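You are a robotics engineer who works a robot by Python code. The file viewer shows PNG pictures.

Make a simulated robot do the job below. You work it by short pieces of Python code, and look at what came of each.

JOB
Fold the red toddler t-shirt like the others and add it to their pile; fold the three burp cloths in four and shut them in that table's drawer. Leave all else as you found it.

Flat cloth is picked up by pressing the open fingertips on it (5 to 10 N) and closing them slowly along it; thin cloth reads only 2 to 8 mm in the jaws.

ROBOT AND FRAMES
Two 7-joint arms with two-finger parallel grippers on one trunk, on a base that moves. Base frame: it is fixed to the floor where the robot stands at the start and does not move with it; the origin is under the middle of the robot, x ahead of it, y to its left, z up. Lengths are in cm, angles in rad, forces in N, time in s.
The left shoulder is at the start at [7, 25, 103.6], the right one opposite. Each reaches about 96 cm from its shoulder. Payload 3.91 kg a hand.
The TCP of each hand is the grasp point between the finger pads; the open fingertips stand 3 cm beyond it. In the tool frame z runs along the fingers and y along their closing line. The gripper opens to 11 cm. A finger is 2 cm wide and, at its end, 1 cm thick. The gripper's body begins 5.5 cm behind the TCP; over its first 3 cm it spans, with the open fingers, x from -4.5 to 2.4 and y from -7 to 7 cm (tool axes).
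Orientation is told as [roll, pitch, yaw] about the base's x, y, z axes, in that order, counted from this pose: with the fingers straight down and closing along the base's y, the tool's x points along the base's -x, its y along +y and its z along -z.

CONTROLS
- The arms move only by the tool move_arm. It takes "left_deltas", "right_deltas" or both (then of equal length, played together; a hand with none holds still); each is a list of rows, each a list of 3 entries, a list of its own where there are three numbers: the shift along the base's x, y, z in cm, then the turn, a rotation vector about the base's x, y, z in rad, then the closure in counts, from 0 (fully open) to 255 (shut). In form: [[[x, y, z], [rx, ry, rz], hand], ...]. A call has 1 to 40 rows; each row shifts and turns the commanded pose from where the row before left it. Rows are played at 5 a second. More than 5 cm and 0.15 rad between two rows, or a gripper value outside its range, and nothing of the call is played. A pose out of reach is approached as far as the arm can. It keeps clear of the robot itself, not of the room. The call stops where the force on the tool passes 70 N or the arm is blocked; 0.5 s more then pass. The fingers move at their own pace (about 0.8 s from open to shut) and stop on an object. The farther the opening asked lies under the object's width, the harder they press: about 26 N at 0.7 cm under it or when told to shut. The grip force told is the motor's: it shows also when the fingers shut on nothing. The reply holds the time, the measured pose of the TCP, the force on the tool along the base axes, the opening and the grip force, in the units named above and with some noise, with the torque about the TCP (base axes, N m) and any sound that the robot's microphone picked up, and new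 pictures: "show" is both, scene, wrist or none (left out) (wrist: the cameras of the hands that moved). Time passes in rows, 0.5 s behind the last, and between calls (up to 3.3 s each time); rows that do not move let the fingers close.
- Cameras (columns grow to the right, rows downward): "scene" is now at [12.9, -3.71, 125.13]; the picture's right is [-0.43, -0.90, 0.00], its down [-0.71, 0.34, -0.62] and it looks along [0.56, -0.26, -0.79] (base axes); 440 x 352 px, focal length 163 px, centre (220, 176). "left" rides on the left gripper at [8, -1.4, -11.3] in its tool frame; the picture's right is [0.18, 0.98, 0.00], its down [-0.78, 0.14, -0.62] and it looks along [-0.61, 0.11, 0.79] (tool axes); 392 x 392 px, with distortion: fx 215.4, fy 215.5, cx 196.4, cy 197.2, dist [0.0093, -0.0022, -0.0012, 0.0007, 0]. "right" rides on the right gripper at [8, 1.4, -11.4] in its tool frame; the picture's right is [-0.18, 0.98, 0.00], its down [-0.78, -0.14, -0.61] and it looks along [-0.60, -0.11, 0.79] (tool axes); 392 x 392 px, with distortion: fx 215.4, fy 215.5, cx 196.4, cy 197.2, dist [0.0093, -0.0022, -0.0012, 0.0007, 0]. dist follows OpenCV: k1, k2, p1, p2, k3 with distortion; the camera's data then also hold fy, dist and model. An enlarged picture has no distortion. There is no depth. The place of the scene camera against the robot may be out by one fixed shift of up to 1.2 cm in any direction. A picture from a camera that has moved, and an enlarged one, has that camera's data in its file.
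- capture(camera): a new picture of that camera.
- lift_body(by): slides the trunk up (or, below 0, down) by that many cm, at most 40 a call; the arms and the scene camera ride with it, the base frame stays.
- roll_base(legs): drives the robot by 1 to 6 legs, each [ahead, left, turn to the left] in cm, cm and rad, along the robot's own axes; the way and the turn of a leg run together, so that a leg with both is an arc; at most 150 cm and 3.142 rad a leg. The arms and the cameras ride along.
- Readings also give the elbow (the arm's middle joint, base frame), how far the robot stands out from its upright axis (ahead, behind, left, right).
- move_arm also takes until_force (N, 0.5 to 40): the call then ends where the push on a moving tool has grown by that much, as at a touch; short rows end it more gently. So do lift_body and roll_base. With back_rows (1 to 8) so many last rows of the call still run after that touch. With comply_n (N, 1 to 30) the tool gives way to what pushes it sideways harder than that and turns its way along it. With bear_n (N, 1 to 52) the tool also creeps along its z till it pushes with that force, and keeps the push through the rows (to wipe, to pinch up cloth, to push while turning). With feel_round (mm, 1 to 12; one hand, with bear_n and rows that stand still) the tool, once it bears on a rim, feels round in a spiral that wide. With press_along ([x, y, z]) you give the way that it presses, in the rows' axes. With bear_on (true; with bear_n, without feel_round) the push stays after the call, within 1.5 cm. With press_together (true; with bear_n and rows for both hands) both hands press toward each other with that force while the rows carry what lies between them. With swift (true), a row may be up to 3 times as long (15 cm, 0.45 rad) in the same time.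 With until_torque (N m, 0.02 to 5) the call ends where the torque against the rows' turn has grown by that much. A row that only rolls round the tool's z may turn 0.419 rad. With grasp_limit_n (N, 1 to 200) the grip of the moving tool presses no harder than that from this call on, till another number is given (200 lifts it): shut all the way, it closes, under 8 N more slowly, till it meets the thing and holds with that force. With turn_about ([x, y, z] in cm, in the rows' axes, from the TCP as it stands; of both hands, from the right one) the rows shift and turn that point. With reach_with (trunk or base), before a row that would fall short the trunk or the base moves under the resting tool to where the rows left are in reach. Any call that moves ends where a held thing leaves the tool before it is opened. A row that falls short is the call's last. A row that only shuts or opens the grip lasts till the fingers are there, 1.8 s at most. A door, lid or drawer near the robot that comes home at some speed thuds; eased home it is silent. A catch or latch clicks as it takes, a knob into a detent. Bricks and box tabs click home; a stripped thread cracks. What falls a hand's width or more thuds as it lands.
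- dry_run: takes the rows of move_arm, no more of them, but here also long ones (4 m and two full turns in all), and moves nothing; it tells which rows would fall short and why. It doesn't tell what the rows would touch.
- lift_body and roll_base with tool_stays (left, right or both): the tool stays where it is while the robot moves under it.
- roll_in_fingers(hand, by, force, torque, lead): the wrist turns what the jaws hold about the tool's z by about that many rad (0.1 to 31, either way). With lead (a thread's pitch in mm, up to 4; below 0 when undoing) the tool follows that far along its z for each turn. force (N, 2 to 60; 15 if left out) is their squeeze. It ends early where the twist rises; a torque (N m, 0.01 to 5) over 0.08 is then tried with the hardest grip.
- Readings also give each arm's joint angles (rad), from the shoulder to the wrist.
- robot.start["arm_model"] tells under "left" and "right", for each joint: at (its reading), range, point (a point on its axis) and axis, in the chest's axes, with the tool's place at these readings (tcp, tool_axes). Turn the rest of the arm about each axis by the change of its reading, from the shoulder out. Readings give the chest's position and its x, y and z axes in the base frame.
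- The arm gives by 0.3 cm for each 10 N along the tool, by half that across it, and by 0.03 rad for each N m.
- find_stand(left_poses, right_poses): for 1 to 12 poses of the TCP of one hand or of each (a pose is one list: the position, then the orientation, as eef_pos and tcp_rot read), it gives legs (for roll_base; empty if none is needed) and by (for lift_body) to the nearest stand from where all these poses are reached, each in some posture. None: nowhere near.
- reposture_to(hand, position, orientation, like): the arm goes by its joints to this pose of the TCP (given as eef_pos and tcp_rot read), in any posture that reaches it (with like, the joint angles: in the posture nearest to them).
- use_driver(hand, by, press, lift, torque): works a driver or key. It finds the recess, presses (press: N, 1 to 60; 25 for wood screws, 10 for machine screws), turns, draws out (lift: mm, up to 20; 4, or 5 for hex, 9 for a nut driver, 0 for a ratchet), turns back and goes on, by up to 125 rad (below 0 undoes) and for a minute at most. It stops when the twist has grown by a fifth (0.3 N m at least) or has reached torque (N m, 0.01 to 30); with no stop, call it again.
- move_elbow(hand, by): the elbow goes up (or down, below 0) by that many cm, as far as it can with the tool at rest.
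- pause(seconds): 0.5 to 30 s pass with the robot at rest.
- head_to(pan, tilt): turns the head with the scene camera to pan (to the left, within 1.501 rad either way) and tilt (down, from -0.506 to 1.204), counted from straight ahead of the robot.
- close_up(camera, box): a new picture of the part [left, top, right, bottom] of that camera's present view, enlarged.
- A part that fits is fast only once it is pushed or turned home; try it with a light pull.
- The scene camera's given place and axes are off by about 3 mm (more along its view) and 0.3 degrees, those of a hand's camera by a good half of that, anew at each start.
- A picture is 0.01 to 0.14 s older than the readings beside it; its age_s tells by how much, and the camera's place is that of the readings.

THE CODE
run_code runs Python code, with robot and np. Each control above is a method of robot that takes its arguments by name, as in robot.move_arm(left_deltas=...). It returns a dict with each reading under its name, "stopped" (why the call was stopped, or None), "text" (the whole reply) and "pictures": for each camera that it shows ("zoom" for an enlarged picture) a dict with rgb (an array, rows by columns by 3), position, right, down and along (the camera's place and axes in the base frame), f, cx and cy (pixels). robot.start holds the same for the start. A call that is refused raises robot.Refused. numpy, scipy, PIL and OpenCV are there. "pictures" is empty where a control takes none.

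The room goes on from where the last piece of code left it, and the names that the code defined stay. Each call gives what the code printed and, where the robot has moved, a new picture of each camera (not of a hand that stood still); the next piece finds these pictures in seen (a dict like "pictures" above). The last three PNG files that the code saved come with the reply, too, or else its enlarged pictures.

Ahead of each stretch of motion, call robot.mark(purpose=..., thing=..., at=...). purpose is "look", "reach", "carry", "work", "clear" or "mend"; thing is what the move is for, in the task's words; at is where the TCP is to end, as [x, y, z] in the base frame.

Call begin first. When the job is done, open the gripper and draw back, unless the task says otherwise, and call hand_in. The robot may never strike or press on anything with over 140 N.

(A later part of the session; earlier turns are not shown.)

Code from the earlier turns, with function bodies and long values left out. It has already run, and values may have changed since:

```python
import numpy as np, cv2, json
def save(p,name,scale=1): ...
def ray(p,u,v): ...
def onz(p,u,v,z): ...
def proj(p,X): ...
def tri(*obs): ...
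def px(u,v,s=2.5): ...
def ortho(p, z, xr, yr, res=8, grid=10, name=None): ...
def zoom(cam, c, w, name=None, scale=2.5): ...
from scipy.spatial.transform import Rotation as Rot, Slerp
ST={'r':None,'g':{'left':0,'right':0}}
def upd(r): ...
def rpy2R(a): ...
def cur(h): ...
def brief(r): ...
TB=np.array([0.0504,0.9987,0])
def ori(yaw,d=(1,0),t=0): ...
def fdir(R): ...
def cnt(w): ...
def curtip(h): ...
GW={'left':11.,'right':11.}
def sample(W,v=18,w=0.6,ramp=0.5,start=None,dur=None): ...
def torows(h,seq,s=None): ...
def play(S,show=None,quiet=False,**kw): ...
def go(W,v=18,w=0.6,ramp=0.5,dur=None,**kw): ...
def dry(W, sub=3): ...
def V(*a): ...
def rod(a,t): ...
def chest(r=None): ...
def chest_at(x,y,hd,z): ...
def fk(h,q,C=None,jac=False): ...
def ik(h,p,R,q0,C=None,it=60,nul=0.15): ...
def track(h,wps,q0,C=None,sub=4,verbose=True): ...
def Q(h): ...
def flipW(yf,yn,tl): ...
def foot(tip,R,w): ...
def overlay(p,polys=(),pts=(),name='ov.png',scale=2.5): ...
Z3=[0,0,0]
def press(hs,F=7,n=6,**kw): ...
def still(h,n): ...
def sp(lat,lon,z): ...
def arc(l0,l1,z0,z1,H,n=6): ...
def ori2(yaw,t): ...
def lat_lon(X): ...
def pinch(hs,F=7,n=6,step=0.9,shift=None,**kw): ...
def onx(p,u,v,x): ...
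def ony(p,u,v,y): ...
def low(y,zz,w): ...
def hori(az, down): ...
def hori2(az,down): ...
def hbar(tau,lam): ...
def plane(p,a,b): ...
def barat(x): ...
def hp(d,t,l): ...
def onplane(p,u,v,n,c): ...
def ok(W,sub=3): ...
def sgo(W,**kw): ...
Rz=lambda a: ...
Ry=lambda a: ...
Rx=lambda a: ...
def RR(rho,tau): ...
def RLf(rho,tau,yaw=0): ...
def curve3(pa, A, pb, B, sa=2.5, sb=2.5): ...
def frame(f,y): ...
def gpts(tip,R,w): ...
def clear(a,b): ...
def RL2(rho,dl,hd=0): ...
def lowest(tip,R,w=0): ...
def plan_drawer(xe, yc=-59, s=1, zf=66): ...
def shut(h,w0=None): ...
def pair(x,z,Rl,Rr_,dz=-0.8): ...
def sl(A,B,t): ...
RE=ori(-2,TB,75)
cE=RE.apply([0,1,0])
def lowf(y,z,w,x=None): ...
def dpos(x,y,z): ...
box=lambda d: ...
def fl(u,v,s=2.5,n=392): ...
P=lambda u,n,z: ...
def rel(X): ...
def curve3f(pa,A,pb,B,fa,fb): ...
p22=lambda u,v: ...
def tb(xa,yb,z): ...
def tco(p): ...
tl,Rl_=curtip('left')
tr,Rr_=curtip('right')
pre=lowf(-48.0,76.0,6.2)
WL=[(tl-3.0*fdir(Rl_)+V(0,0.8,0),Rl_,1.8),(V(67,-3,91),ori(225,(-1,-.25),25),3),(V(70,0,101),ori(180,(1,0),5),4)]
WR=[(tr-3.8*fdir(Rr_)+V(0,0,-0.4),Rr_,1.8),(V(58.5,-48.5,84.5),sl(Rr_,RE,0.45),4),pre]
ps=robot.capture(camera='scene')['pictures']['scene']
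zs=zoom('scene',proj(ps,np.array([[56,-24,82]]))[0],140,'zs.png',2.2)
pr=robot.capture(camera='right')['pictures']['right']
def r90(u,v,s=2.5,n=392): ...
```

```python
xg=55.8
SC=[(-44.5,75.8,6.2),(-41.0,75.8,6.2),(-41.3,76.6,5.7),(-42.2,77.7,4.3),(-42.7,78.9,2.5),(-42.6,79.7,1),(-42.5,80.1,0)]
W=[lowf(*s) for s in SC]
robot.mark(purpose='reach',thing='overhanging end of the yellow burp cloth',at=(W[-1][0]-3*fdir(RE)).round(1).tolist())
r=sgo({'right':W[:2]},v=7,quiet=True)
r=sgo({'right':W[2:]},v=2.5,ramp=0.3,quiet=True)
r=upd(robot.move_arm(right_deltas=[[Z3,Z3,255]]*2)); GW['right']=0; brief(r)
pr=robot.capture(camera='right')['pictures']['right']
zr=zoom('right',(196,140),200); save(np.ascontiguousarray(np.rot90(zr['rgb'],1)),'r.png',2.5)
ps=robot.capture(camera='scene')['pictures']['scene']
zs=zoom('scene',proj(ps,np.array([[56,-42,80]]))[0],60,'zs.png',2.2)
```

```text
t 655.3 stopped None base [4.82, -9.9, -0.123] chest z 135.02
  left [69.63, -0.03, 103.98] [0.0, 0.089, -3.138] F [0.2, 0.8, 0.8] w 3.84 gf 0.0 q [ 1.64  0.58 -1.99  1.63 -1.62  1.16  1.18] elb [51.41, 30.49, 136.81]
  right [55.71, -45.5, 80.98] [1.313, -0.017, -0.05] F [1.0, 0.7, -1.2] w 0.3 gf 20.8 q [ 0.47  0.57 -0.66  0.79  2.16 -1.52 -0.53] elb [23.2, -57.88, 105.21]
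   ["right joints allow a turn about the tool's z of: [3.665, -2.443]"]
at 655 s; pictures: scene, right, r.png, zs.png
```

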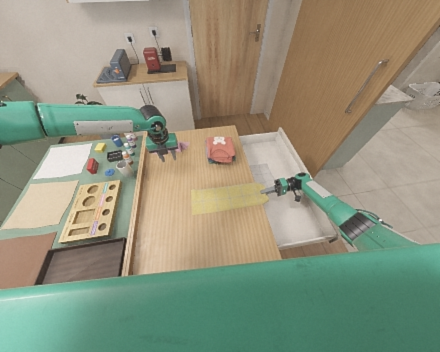

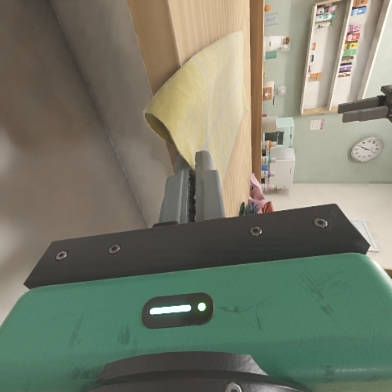

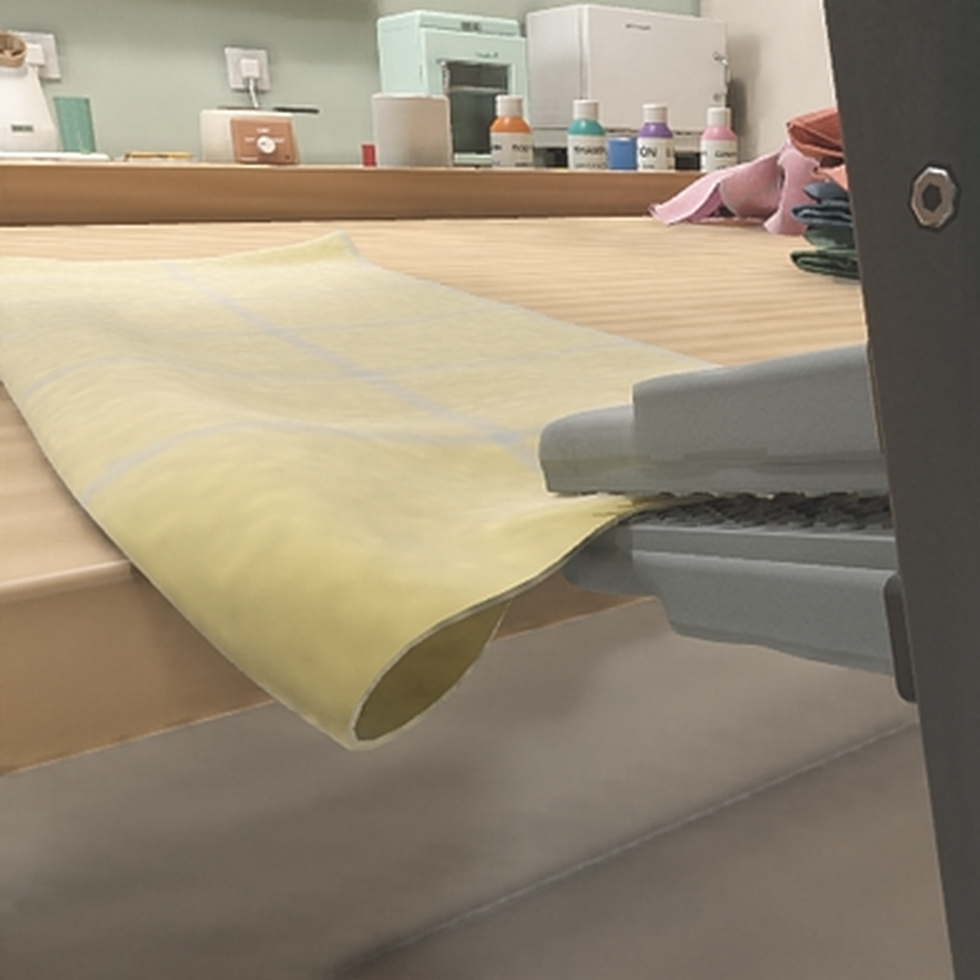

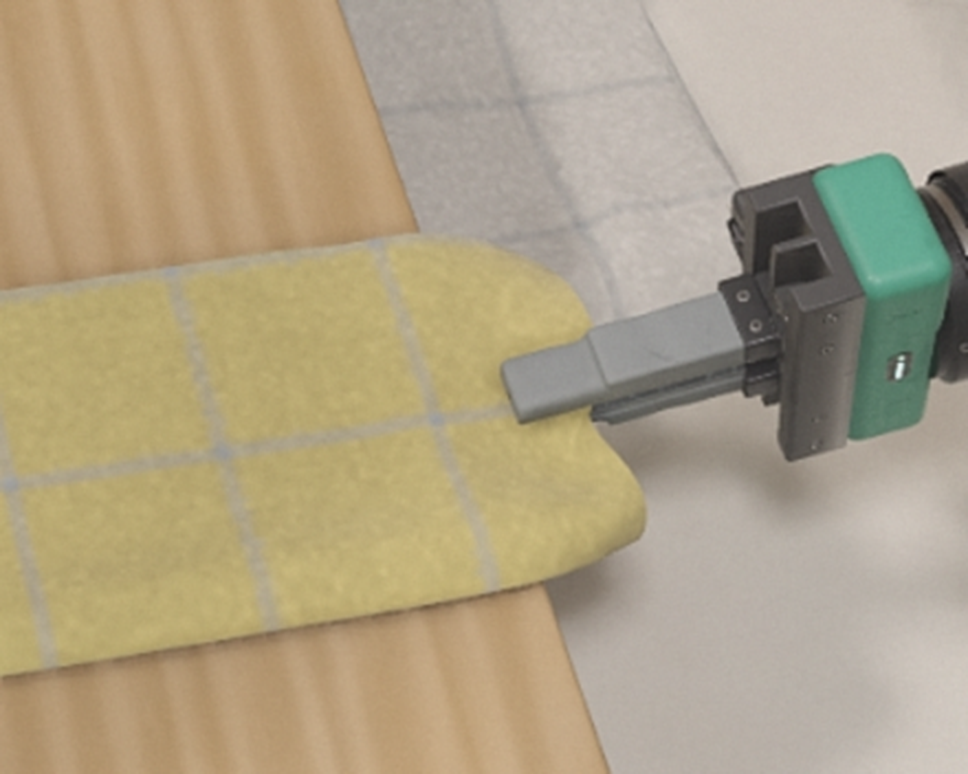

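```python
ps=robot.capture(camera='scene')['pictures']['scene']
zd=zoom('scene',proj(ps,np.array([[40,-60,72]]))[0],110,'zd.png',2.2)
W=[(V(55.8,-44,88),ori(-2,TB,58),0),(V(55.8,-44.5,101),ori(0,TB,36),0),(V(55,-46,112.5),ori(12,TB,20),0),(V(52,-51,117),ori(35,(.5,1),12),0),(V(46,-59.5,114),ori(62,(1,.4),10),0),(V(40,-64.6,106),ori(87,(1,0),10),0)]
q,_=track('right',[curtip('right')]+W+[(V(50.5,-65.2,98.8),ori(87,(1,0),12)),(V(62,-65.8,85),ori(87,(1,0),18)),(V(45,-65,70),ori(87,(1,0),38))],ST['r']['right_joint angles'])
```

```text
right [ 55.87 -42.6   80.22] q [ 0.45  0.52 -0.51  0.76  2.02 -1.57 -0.51] err 0.0 0.00 elbow [ 23. -56. 104.]
right [ 55.8 -44.   88. ] q [ 0.38  0.74 -0.53  1.29  1.87 -1.39 -0.12] err 0.0 0.00 elbow [ 19. -63. 108.]
right [ 55.8 -44.5 101. ] q [ 0.63  0.98 -0.71  1.71  1.68 -1.39  0.34] err 0.0 0.00 elbow [ 20. -69. 117.]
right [ 55.  -46.  112.5] q [ 1.09  1.09 -1.01  1.87  1.68 -1.54  0.39] err 0.0 0.00 elbow [ 23. -72. 127.]
right [ 52. -51. 117.] q [ 1.38  1.25 -1.25  1.98  1.67 -1.54 -0.  ] err 0.0 0.00 elbow [ 19. -74. 133.]
right [ 46.  -59.5 114. ] q [ 1.35  1.52 -1.33  2.09  1.56 -1.42 -0.63] err 0.0 0.00 elbow [  8. -75. 135.]
right [ 40.  -64.6 106. ] q [ 1.14  1.7  -1.4   2.14  1.42 -1.17 -1.16] err 0.0 0.00 elbow [  2. -75. 137.]
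right [ 50.5 -65.2  98.8] q [ 1.04  1.4  -1.37  1.85  1.32 -1.09 -1.15] err 0.0 0.00 elbow [ 12. -75. 131.]
right [ 62.  -65.8  85. ] q [ 0.89  1.05 -1.35  1.35  1.23 -0.83 -1.26] err 0.0 0.00 elbow [ 22. -71. 122.]
right [ 45. -65.  70.] q [ 0.02  1.07 -0.87  1.44  0.1  -0.2  -0.45] err 0.0 0.00 elbow [  7. -70. 115.]
at 655 s; pictures: zd.png
```

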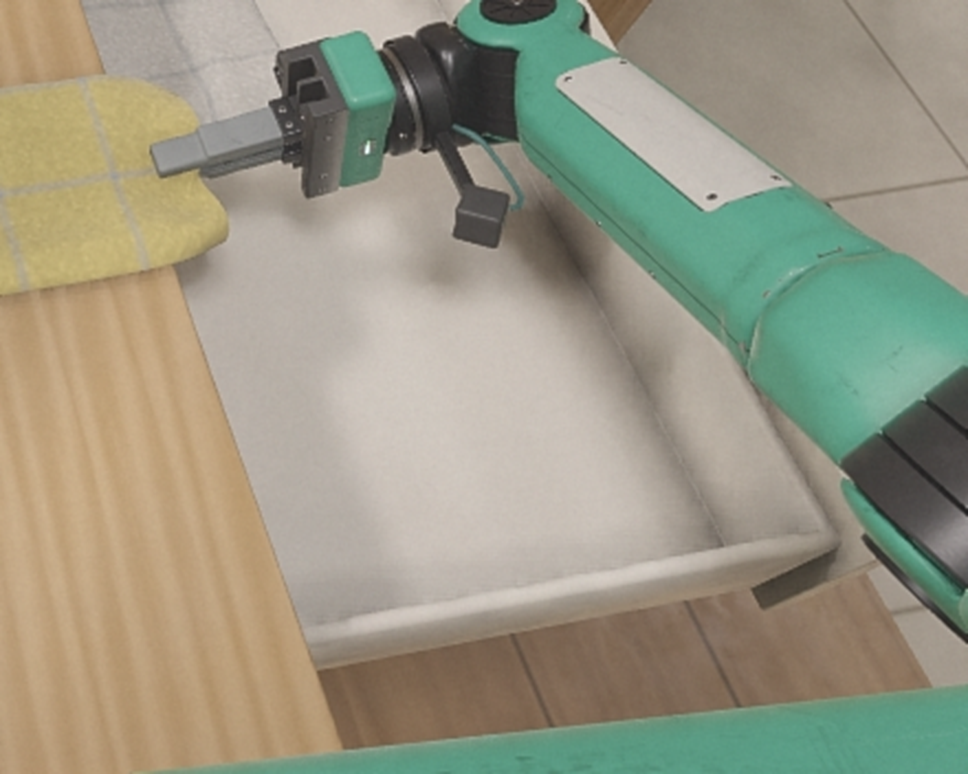

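```python
print('front wall foot',[onz(zd,*p22(u,v),66.5).round(1) for u,v in((720,545),(620,350))])
print('near wall top inner',[onz(zd,*p22(u,v),75).round(1) for u,v in((310,625),(812,532))])
robot.mark(purpose='carry',thing='yellow burp cloth (strip) to the drawer',at=(W[-1][0]-3*fdir(W[-1][1])).round(1).tolist())
r=sgo({'right':W},v=14,w=0.55,ramp=0.7)
robot.pause(seconds=0.8)
ps=robot.capture(camera='scene')['pictures']['scene']
zs=zoom('scene',proj(ps,np.array([[40,-64,82]]))[0],130,'zs.png',2.2)
pr=robot.capture(camera='right')['pictures']['right']; save(pr,'r.png',2.5)
```

```text
front wall foot [array([ 29.8, -72.2,  66.5]), array([ 42.4, -73. ,  66.5])]
near wall top inner [array([ 29.7, -42.7,  75. ]), array([ 28.2, -71.9,  75. ])]
t 661.4 stopped None base [4.82, -9.91, -0.123] chest z 135.13
  left [69.65, -0.09, 104.01] [-0.002, 0.089, -3.138] F [-0.3, 0.7, 0.8] w 3.84 gf 0.2 q [ 1.64  0.58 -1.99  1.62 -1.62  1.15  1.18] elb [51.41, 30.49, 136.81]
  right [39.54, -64.61, 108.92] [-0.171, -0.01, 1.524] F [-0.3, 0.2, -0.4] w 0.28 gf 20.1 q [ 0.64  1.73 -0.94  2.14  1.45 -1.09 -1.15] elb [2.3, -74.59, 139.6]
   ["right joints allow a turn about the tool's z of: [4.014, -1.745]"]
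at 663 s; pictures: scene, right, zs.png, r.png
```

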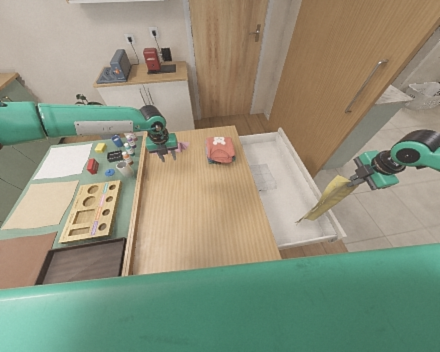

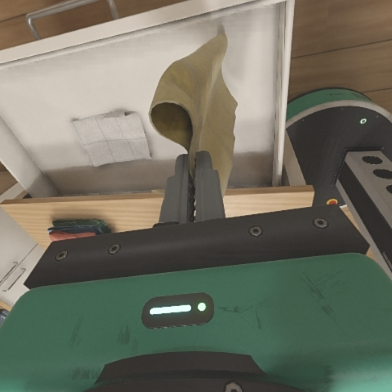

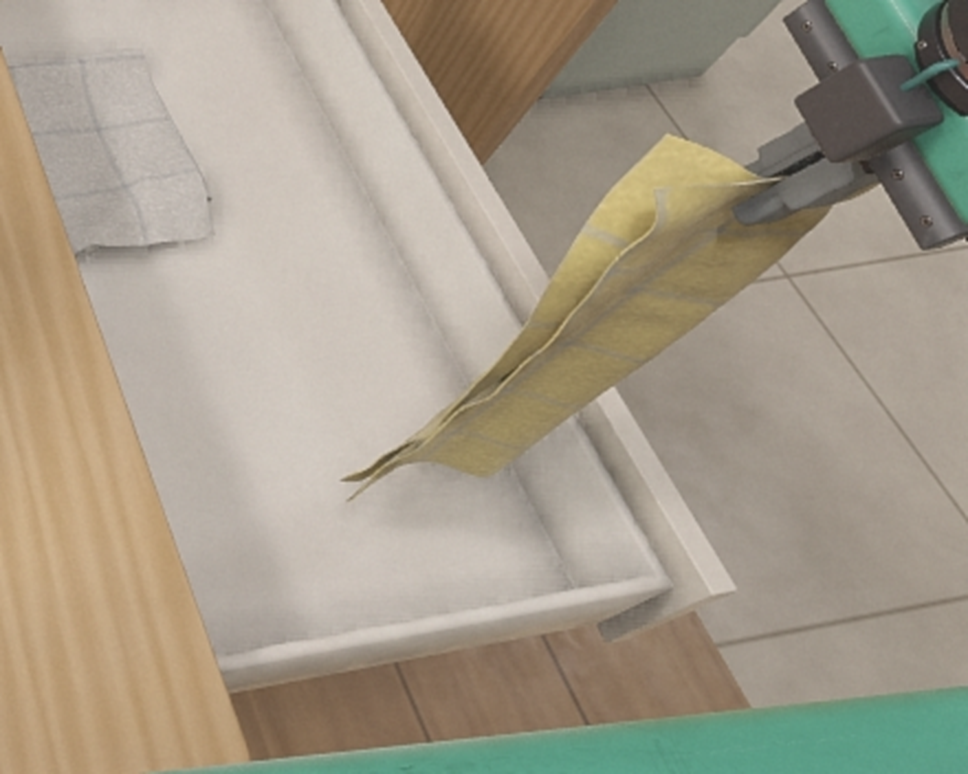

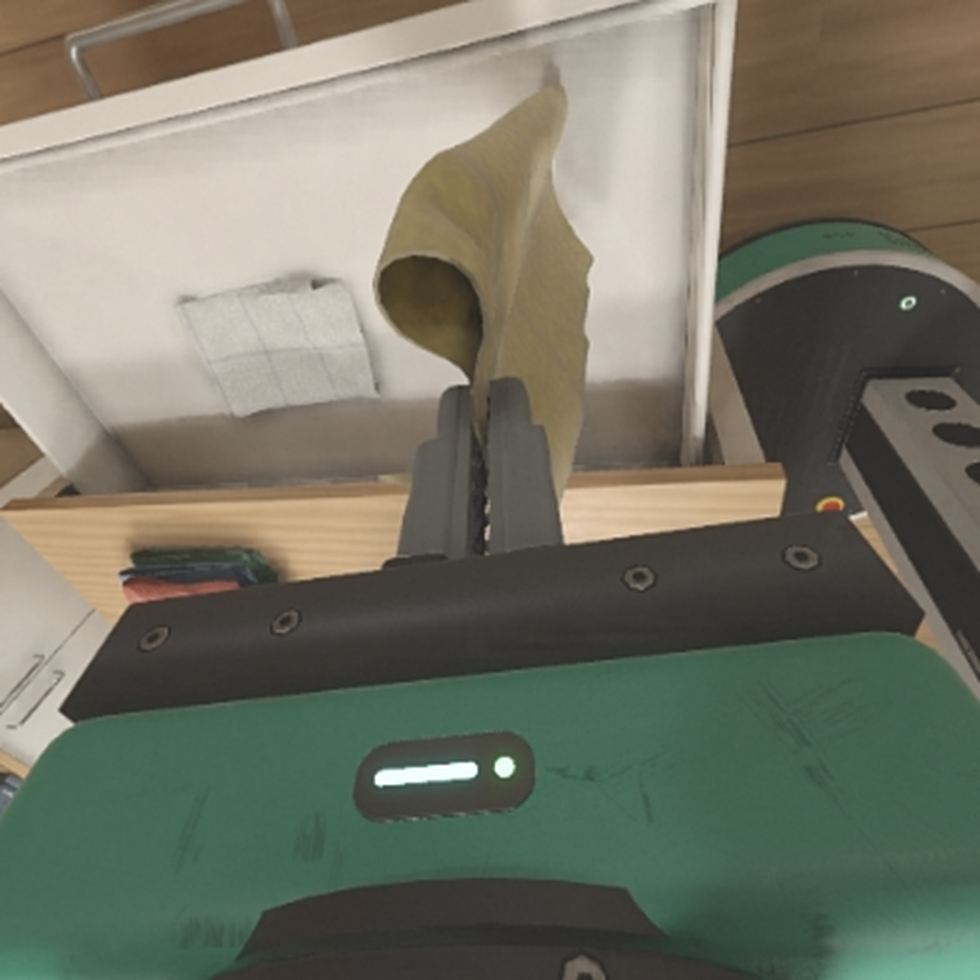

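```python
print('joined',tri((zs,*p22(490,477)),(pr,*px(557,87))))
for zz in (68,69,70): print(zz,[onz(zs,*p22(u,v),zz).round(1) for u,v in((490,477),(415,462),(348,500),(342,480))])
print('front wall top inner',[onz(pr,*px(u,v),75).round(1) for u,v in((700,8),(400,68),(50,165))])
print('near wall top',[onz(pr,*px(u,v),75).round(1) for u,v in((718,10),(690,460))])
z1=zoom('scene',proj(ps,np.array([[38,-62,70]]))[0],45,'z1.png',2.2)
```

```text
joined (array([ 39.32, -70.44,  67.12]), [1.05, 1.05])
68 [array([ 38.1, -70. ,  68. ]), array([ 40.4, -65.1,  68. ]), array([ 38.8, -58.8,  68. ]), array([ 40.3, -59.1,  68. ])]
69 [array([ 37.9, -69.3,  69. ]), array([ 40.1, -64.5,  69. ]), array([ 38.6, -58.3,  69. ]), array([ 40. , -58.6,  69. ])]
70 [array([ 37.6, -68.7,  70. ]), array([ 39.8, -63.9,  70. ]), array([ 38.3, -57.8,  70. ]), array([ 39.8, -58.1,  70. ])]
front wall top inner [array([ 30.8, -72.4,  75. ]), array([ 49.8, -73.9,  75. ]), array([ 81.3, -74.6,  75. ])]
near wall top [array([ 29.8, -72. ,  75. ]), array([ 31.5, -39.2,  75. ])]
at 664 s; pictures: z1.png
```

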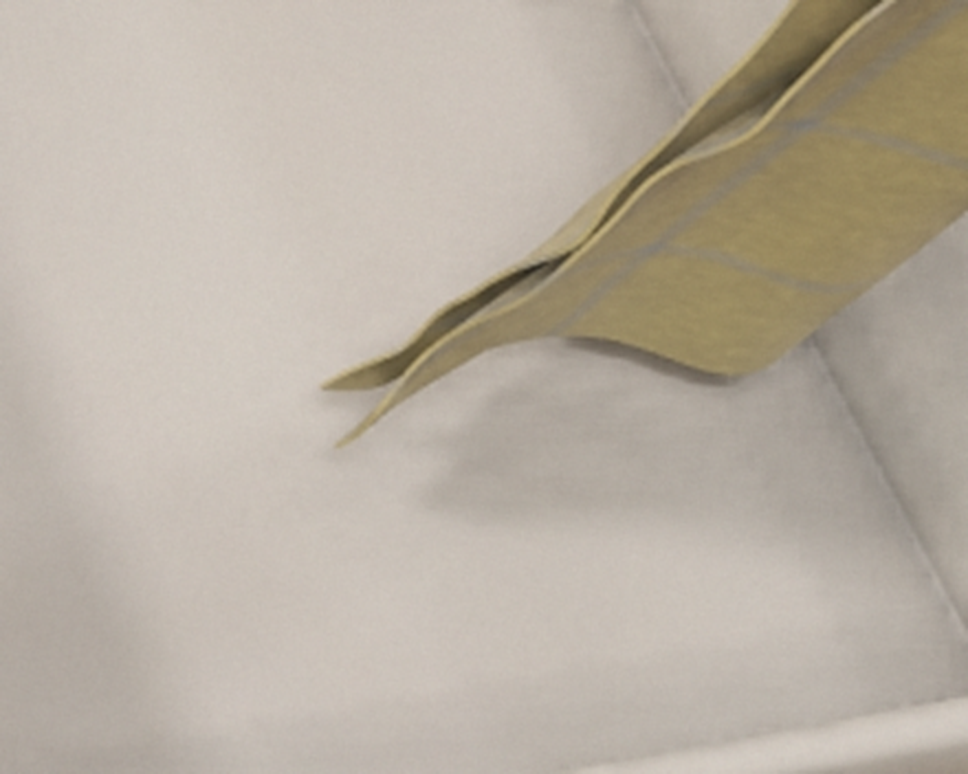

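```python
def dp2(x,z,y0=-64.6): return V(x,y0-0.0504*(x-40),z)
W=[(dp2(45,104.2),ori(87,(1,0),12),0),(dp2(50,100.8),ori(87,(1,0),14),0),(dp2(56,94.8),ori(87,(1,0),16),0),(dp2(61.5,86.5),ori(87,(1,0),18),0)]
robot.mark(purpose='work',thing='fold the yellow burp cloth in four in the drawer',at=(W[-1][0]-3*fdir(W[-1][1])).round(1).tolist())
r=sgo({'right':W},v=10,ramp=0.6)
ps=robot.capture(camera='scene')['pictures']['scene']
zs=zoom('scene',proj(ps,np.array([[52,-64,72]]))[0],80,'zs.png',2.2)
pr=robot.capture(camera='right')['pictures']['right']; save(pr,'r.png',2.5)
```

```text
t 667.7 stopped None base [4.82, -9.91, -0.123] chest z 135.09
  left [69.64, -0.08, 104.02] [-0.002, 0.089, -3.138] F [-0.3, 0.6, 0.6] w 3.84 gf 0.0 q [ 1.64  0.58 -1.99  1.63 -1.62  1.16  1.18] elb [51.41, 30.49, 136.81]
  right [60.5, -65.69, 89.33] [-0.316, -0.019, 1.517] F [0.4, -0.2, -0.2] w 0.28 gf 19.8 q [ 0.68  1.04 -1.    1.42  1.12 -0.97 -1.29] elb [19.19, -70.5, 118.9]
   ["right joints allow a turn about the tool's z of: [6.109, -1.745]"]
at 668 s; pictures: scene, right, zs.png, r.png
```

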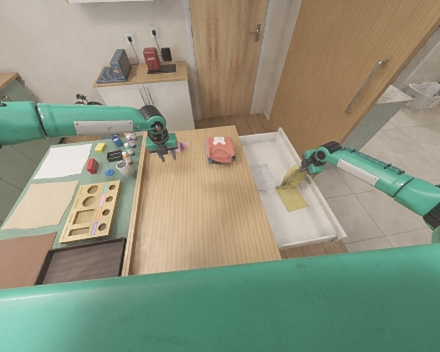

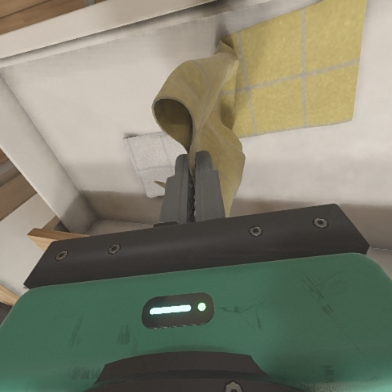

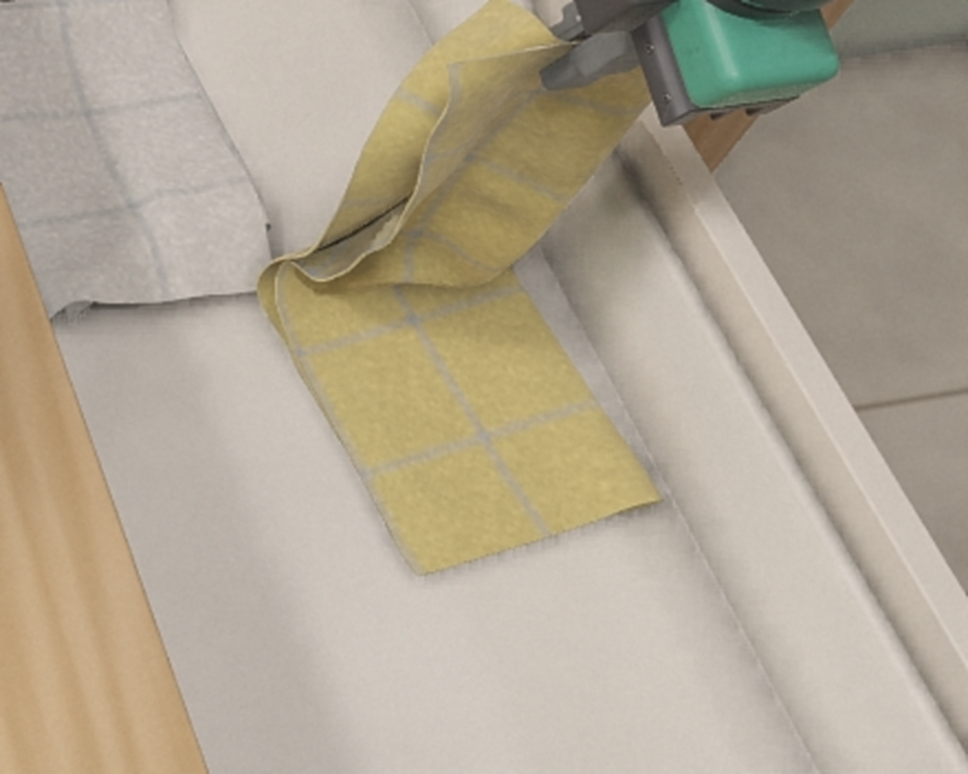

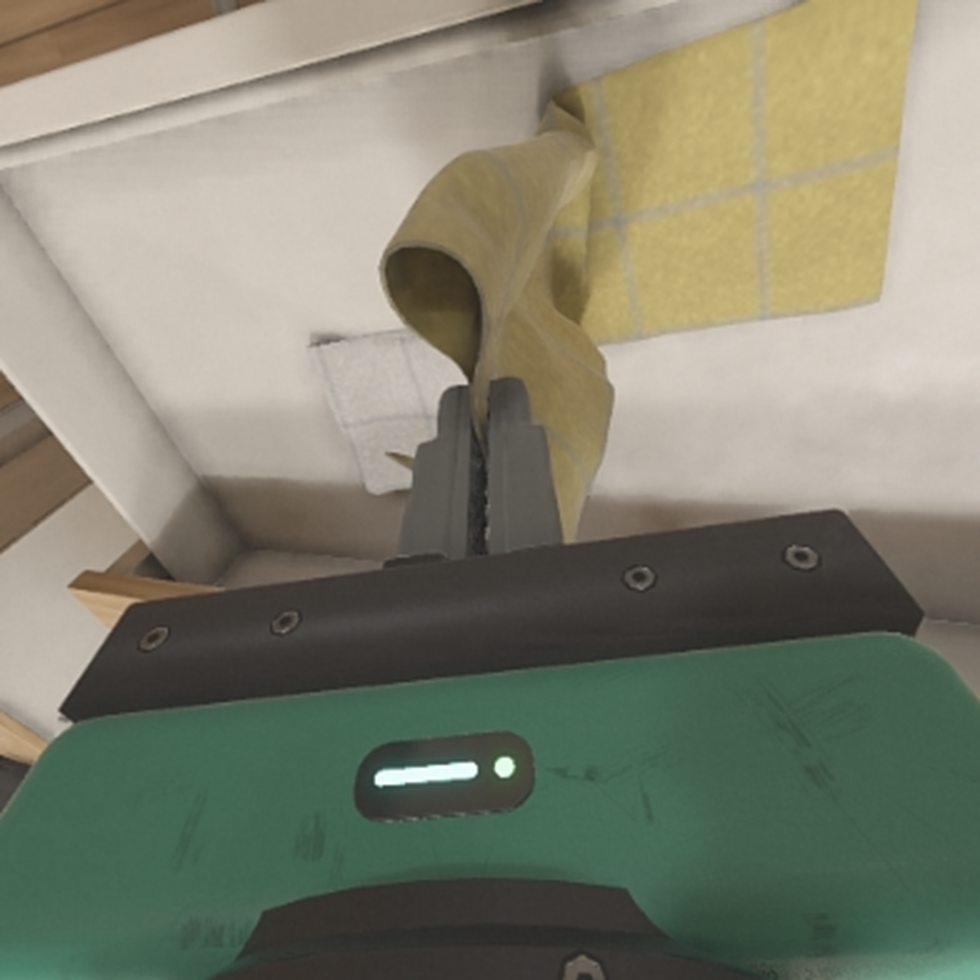

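```python
for n,(a,b) in dict(hemOpen=((881,300),(422,575)),cross1=((762,186),(485,438)),cross2=((618,221),(412,320))).items():
    print(n,tri((pr,*px(*a)),(zs,*p22(*b))),onz(pr,*px(*a),66.9).round(1))
print('hem joined',onz(zs,*p22(661,500),67.2).round(1),onz(pr,*px(917,0),67).round(1),'hem mid',onz(pr,*px(898,152),67).round(1))
print('fold',tri((pr,*px(555,100)),(zs,*p22(515,262))),onz(zs,*p22(262,280),68).round(1))
```

```text
hemOpen (array([ 46.73, -59.43,  66.22]), [0.5, 0.5]) [ 47.3 -59.5  66.9]
cross1 (array([ 52.83, -65.98,  66.1 ]), [0.48, 0.48]) [ 53.3 -65.9  66.9]
cross2 (array([ 59.97, -65.53,  66.22]), [0.48, 0.48]) [ 60.3 -65.5  66.9]
hem joined [ 47.  -72.3  67.2] [ 48.2 -71.6  67. ] hem mid [ 47.9 -66.3  67. ]
fold (array([ 61.98, -71.84,  67.19]), [0.85, 0.85]) [ 62.6 -58.   68. ]
at 668 s; pictures: none, as the robot has not moved
```

```python
W=[(V(65.5,-66.3,87.6),ori(87,(1,0),18),0),(V(68.8,-66.7,86.8),ori(87,(1,0),18),0)]
robot.mark(purpose='work',thing='fold the yellow burp cloth in four in the drawer',at=(W[-1][0]-3*fdir(W[-1][1])).round(1).tolist())
r=sgo({'right':W},v=8,ramp=0.4)
ps=robot.capture(camera='scene')['pictures']['scene']
zs=zoom('scene',proj(ps,np.array([[58,-64,72]]))[0],80,'zs.png',2.2)
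pr=robot.capture(camera='right')['pictures']['right']; save(pr,'r.png',2.5)
```

```text
t 670.1 stopped None base [4.82, -9.91, -0.123] chest z 135.09
  left [69.66, -0.07, 104.01] [-0.002, 0.089, -3.138] F [-0.2, 0.6, 0.7] w 3.84 gf 0.0 q [ 1.64  0.58 -1.99  1.63 -1.62  1.16  1.18] elb [51.41, 30.6, 136.79]
  right [67.9, -66.62, 89.68] [-0.32, -0.014, 1.526] F [0.2, -0.1, -0.7] w 0.28 gf 19.9 q [ 0.81  0.87 -0.99  1.15  1.13 -1.02 -1.45] elb [25.59, -66.99, 117.21]
   ["right joints allow a turn about the tool's z of: [5.76, -1.571]"]
at 670 s; pictures: scene, right, zs.png, r.png
```

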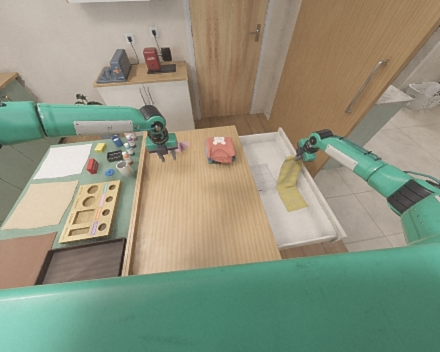

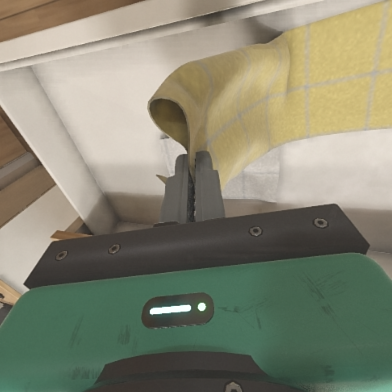

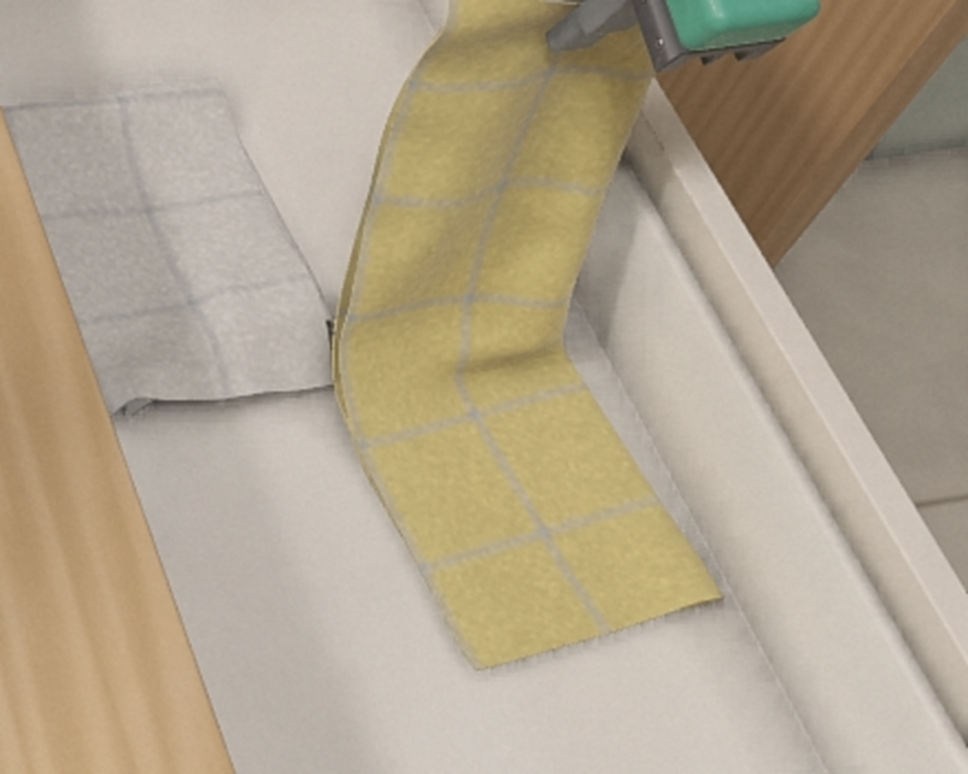

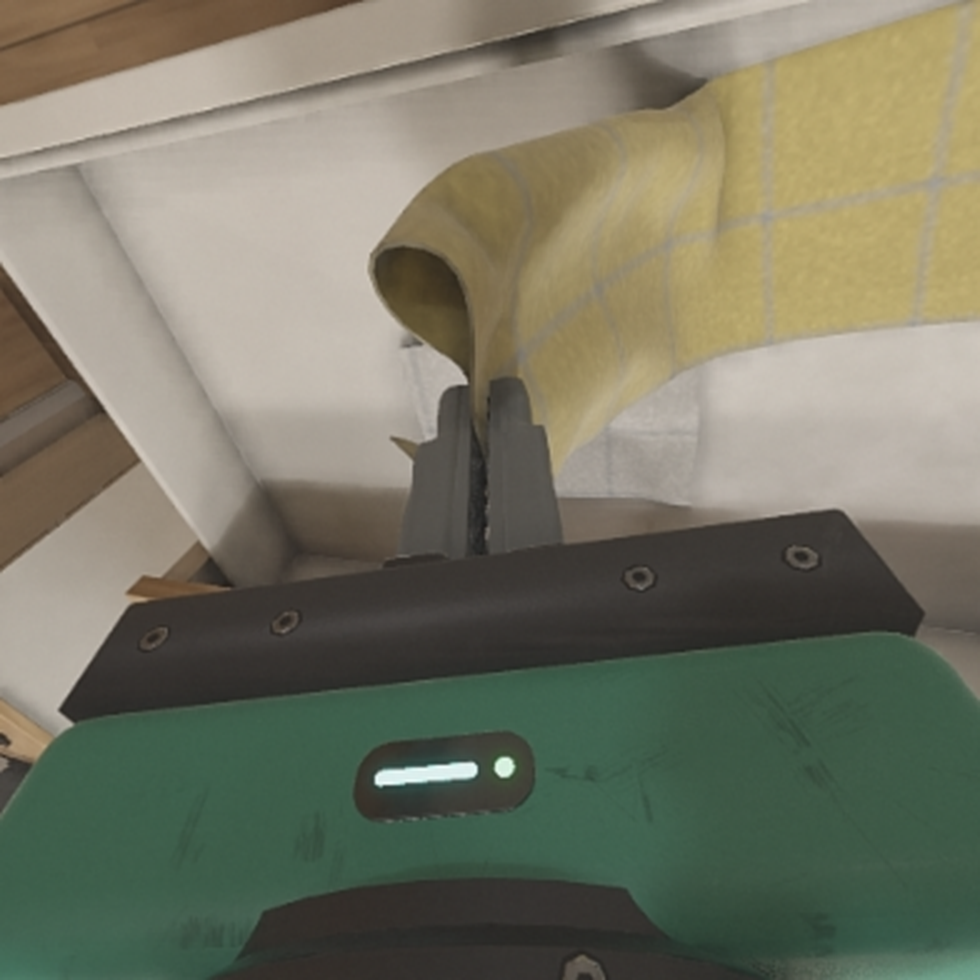

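```python
Rf=ori(87,(1,0),36)
W=[(V(70,-66.7,84.3),ori(87,(1,0),20),0),(V(65,-66.4,81.7),ori(87,(1,0),26),0),(V(57.5,-66.0,78),ori(87,(1,0),32),0),(V(52.3,-65.8,71.8),Rf,0)]
robot.mark(purpose='work',thing='fold the yellow burp cloth in four in the drawer',at=(V(51.2,-65.7,70)-3*fdir(Rf)).round(1).tolist())
r=sgo({'right':W},v=10,ramp=0.5)
ps=robot.capture(camera='scene')['pictures']['scene']
zs=zoom('scene',proj(ps,np.array([[58,-64,69]]))[0],70,'zs.png',2.2)
pr=robot.capture(camera='right')['pictures']['right']; save(pr,'r.png',2.5)
```

```text
t 673.9 stopped None base [4.82, -9.91, -0.123] chest z 135.08
  left [69.64, -0.08, 104.02] [-0.002, 0.089, -3.138] F [-0.1, 0.5, 1.0] w 3.84 gf 0.0 q [ 1.64  0.58 -1.99  1.62 -1.62  1.16  1.18] elb [51.4, 30.51, 136.79]
  right [50.43, -65.81, 74.2] [-0.625, -0.032, 1.522] F [1.3, -0.5, -0.8] w 0.28 gf 20.1 q [ 0.2   1.01 -0.89  1.37  0.68 -0.3  -1.02] elb [10.59, -68.89, 113.41]
   ["right joints allow a turn about the tool's z of: [6.283, -4.189]"]
at 674 s; pictures: scene, right, zs.png, r.png
```

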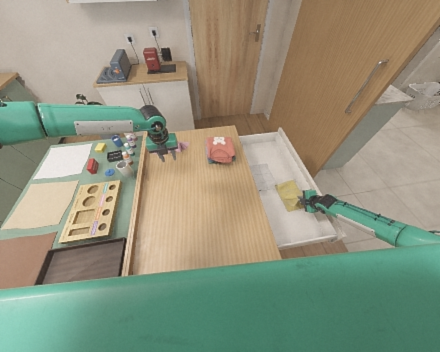

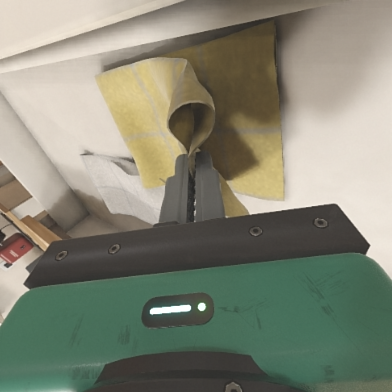

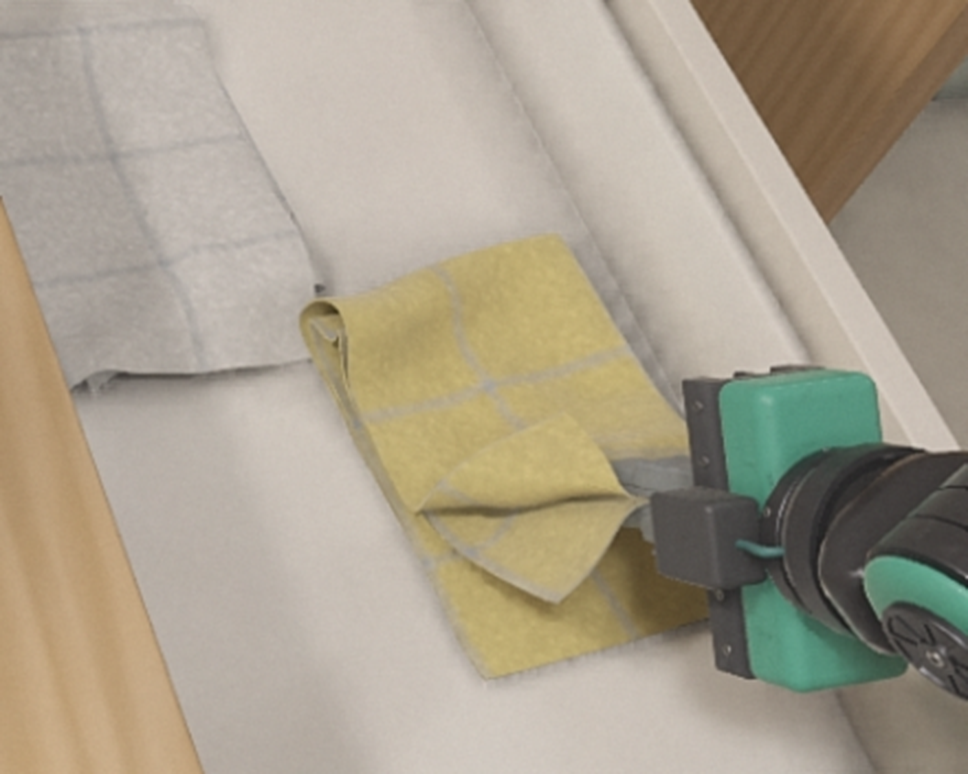

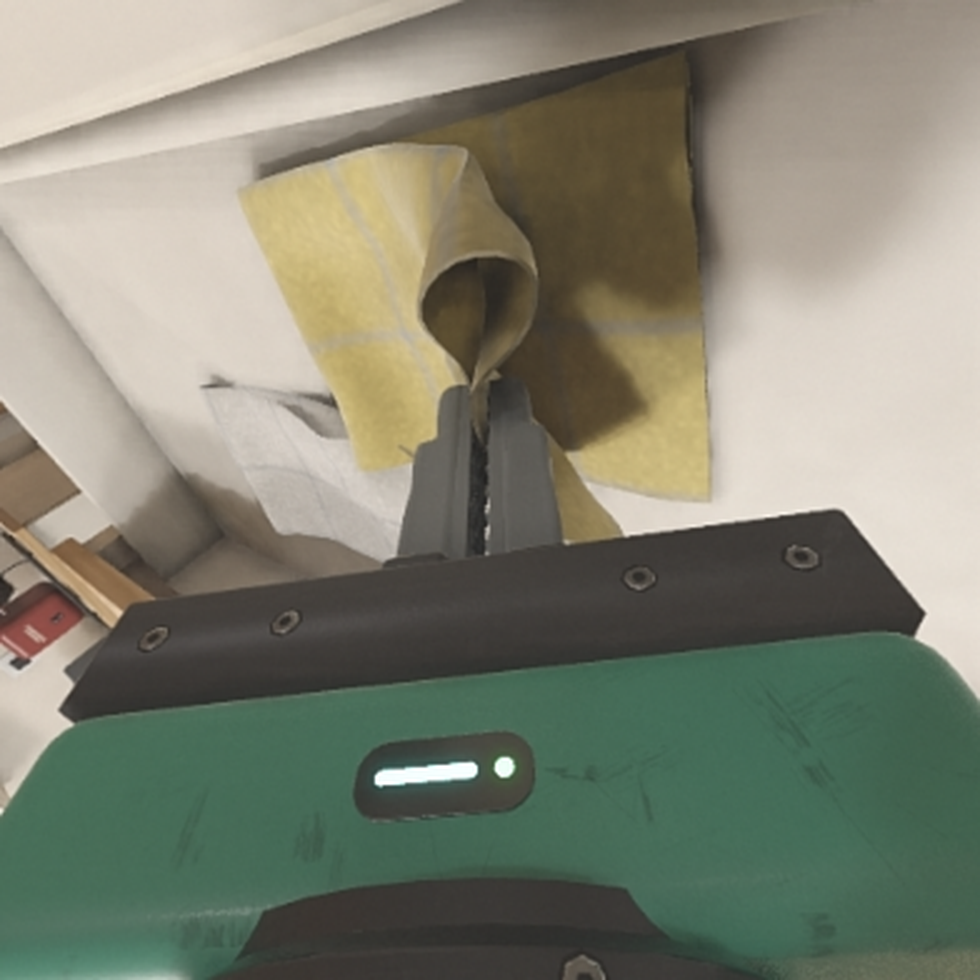

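```python
R0=ori(87,(1,0),54)
for sgn in (1,-1):
    R1=Rot.from_rotvec(np.radians(22*sgn)*fdir(R0))*R0
    tipf=V(50.0,-65.4,70.2)
    X=R1.apply([-1.,0,0]); Y=R1.apply([0,1.,0]); cc=tipf-15.3*fdir(R1)+9.2*X-1.4*Y
    cc2=tipf-15.3*fdir(R1)+9.2*X+1.4*Y
    print(sgn,cc.round(1),cc2.round(1),lowest(tipf,R1,1.8).round(1))
tp,Rr_=curtip('right'); X=Rr_.apply([-1.,0,0]); Y=Rr_.apply([0,1.,0]); print('cam rel',(pr['position']-tp)@X,(pr['position']-tp)@Y,(pr['position']-tp)@fdir(Rr_))
print('panel top inner edge',[onz(pr,*px(u,v),78).round(1) for u,v in((0,147),(440,0))],pr['position'])
```

```text
1 [ 36.1 -74.3  77.1] [ 34.6 -73.1  75. ] 68.5
-1 [ 40.2 -73.6  82.7] [ 38.6 -74.6  80.5] 68.5
cam rel 7.926179875577921 1.4261899772391455 -14.285732352346754
panel top inner edge [array([ 56.5, -74.7,  78. ]), array([ 45.7, -74.1,  78. ])] [ 42.28 -73.61  82.26]
at 674 s; pictures: none, as the robot has not moved
```

```python
def camclear(tip,R,h='right'):
    X=R.apply([-1.,0,0]); Y=R.apply([0,1.,0]); c=tip-15.3*fdir(R)+9.0*X+(1.5 if h=='right' else -1.5)*Y
    yw=-73.8-0.0504*(c[0]-39)
    d1=np.hypot(max(c[1]-yw,0),max(c[2]-78,0)); d2=np.hypot(max(c[1]-(yw+1.2),0),max(c[2]-75,0))
    return c.round(1),round(min(d1,d2)-2.3,1)
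print('now',camclear(*curtip('right')))
for t in (48,52,56):
  for azd in (0,-8,-14):
    for roll in (22,30,38):
        R0=Rz(azd)*ori(87,(1,0),t); R1=Rot.from_rotvec(np.radians(-roll)*fdir(R0))*R0
        print(t,azd,roll,camclear(tipf,R1),lowest(tipf,R1,1.8).round(1))
```

```text
now (array([ 41.6, -74.7,  83. ]), np.float64(2.7))
48 0 22 (array([ 39.6, -74.4,  81.6]), np.float64(1.3)) 68.6
48 0 30 (array([ 40.5, -74.1,  82.5]), np.float64(2.2)) 68.6
48 0 38 (array([ 41.3, -73.6,  83.4]), np.float64(3.1)) 68.6
48 -8 22 (array([ 38.5, -72.9,  81.6]), np.float64(1.4)) 68.6
48 -8 30 (array([ 39.4, -72.7,  82.5]), np.float64(2.3)) 68.6
48 -8 38 (array([ 40.2, -72.3,  83.4]), np.float64(3.3)) 68.6
48 -14 22 (array([ 37.8, -71.6,  81.6]), np.float64(1.8)) 68.6
48 -14 30 (array([ 38.6, -71.5,  82.5]), np.float64(2.7)) 68.6
48 -14 38 (array([ 39.5, -71.3,  83.4]), np.float64(3.6)) 68.6
52 0 22 (array([ 38.9, -74.4,  80.8]), np.float64(0.5)) 68.5
52 0 30 (array([ 39.6, -74.1,  81.8]), np.float64(1.5)) 68.5
52 0 38 (array([ 40.4, -73.6,  82.7]), np.float64(2.4)) 68.5
52 -8 22 (array([ 37.7, -72.8,  80.8]), np.float64(0.7)) 68.5
52 -8 30 (array([ 38.5, -72.6,  81.8]), np.float64(1.7)) 68.5
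52 -8 38 (array([ 39.3, -72.2,  82.7]), np.float64(2.7)) 68.5
52 -14 22 (array([ 37. , -71.4,  80.8]), np.float64(1.3)) 68.5
52 -14 30 (array([ 37.8, -71.3,  81.8]), np.float64(2.2)) 68.5
52 -14 38 (array([ 38.7, -71.1,  82.7]), np.float64(3.1)) 68.5
56 0 22 (array([ 38.2, -74.4,  80. ]), np.float64(-0.3)) 68.3
56 0 30 (array([ 38.9, -74.1,  81. ]), np.float64(0.7)) 68.1
56 0 38 (array([ 39.5, -73.6,  82. ]), np.float64(1.7)) 68.1
56 -8 22 (array([ 37. , -72.7,  80. ]), np.float64(-0.0)) 68.3
56 -8 30 (array([ 37.8, -72.5,  81. ]), np.float64(1.0)) 68.1
56 -8 38 (array([ 38.5, -72.1,  82. ]), np.float64(2.1)) 68.1
56 -14 22 (array([ 36.3, -71.3,  80. ]), np.float64(0.8)) 68.3
56 -14 30 (array([ 37.1, -71.1,  81. ]), np.float64(1.7)) 68.1
56 -14 38 (array([ 37.8, -70.9,  82. ]), np.float64(2.6)) 68.1
at 674 s; pictures: none, as the robot has not moved
```

```python
R0=Rz(-6)*ori(87,(1,0),52); R1=Rot.from_rotvec(np.radians(-30)*fdir(R0))*R0
tipf=V(50.0,-65.5,70.2)
r=sgo({'right':[(tipf,R1,0)]},v=5,w=0.45,until_force=12)
ps=robot.capture(camera='scene')['pictures']['scene']
zs=zoom('scene',proj(ps,np.array([[56,-64,69]]))[0],60,'zs.png',2.2)
pr=robot.capture(camera='right')['pictures']['right']; save(pr,'r.png',2.5)
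```

```text
t 676.4 stopped None base [4.82, -9.91, -0.123] chest z 135.08
  left [69.65, -0.06, 104.01] [-0.002, 0.089, -3.138] F [-0.1, 0.5, 1.0] w 3.84 gf 0.1 q [ 1.64  0.58 -1.99  1.62 -1.62  1.16  1.18] elb [51.4, 30.51, 136.79]
  right [47.68, -65.28, 72.01] [-0.848, 0.365, 1.771] F [2.0, -1.0, -1.4] w 0.28 gf 20.1 q [-0.16  0.77 -0.38  1.33 -0.08 -0.1  -1.13] elb [2.8, -62.11, 105.9]
   ["right joints allow a turn about the tool's z of: [6.283, -3.491]"]
at 677 s; pictures: scene, right, zs.png, r.png
```

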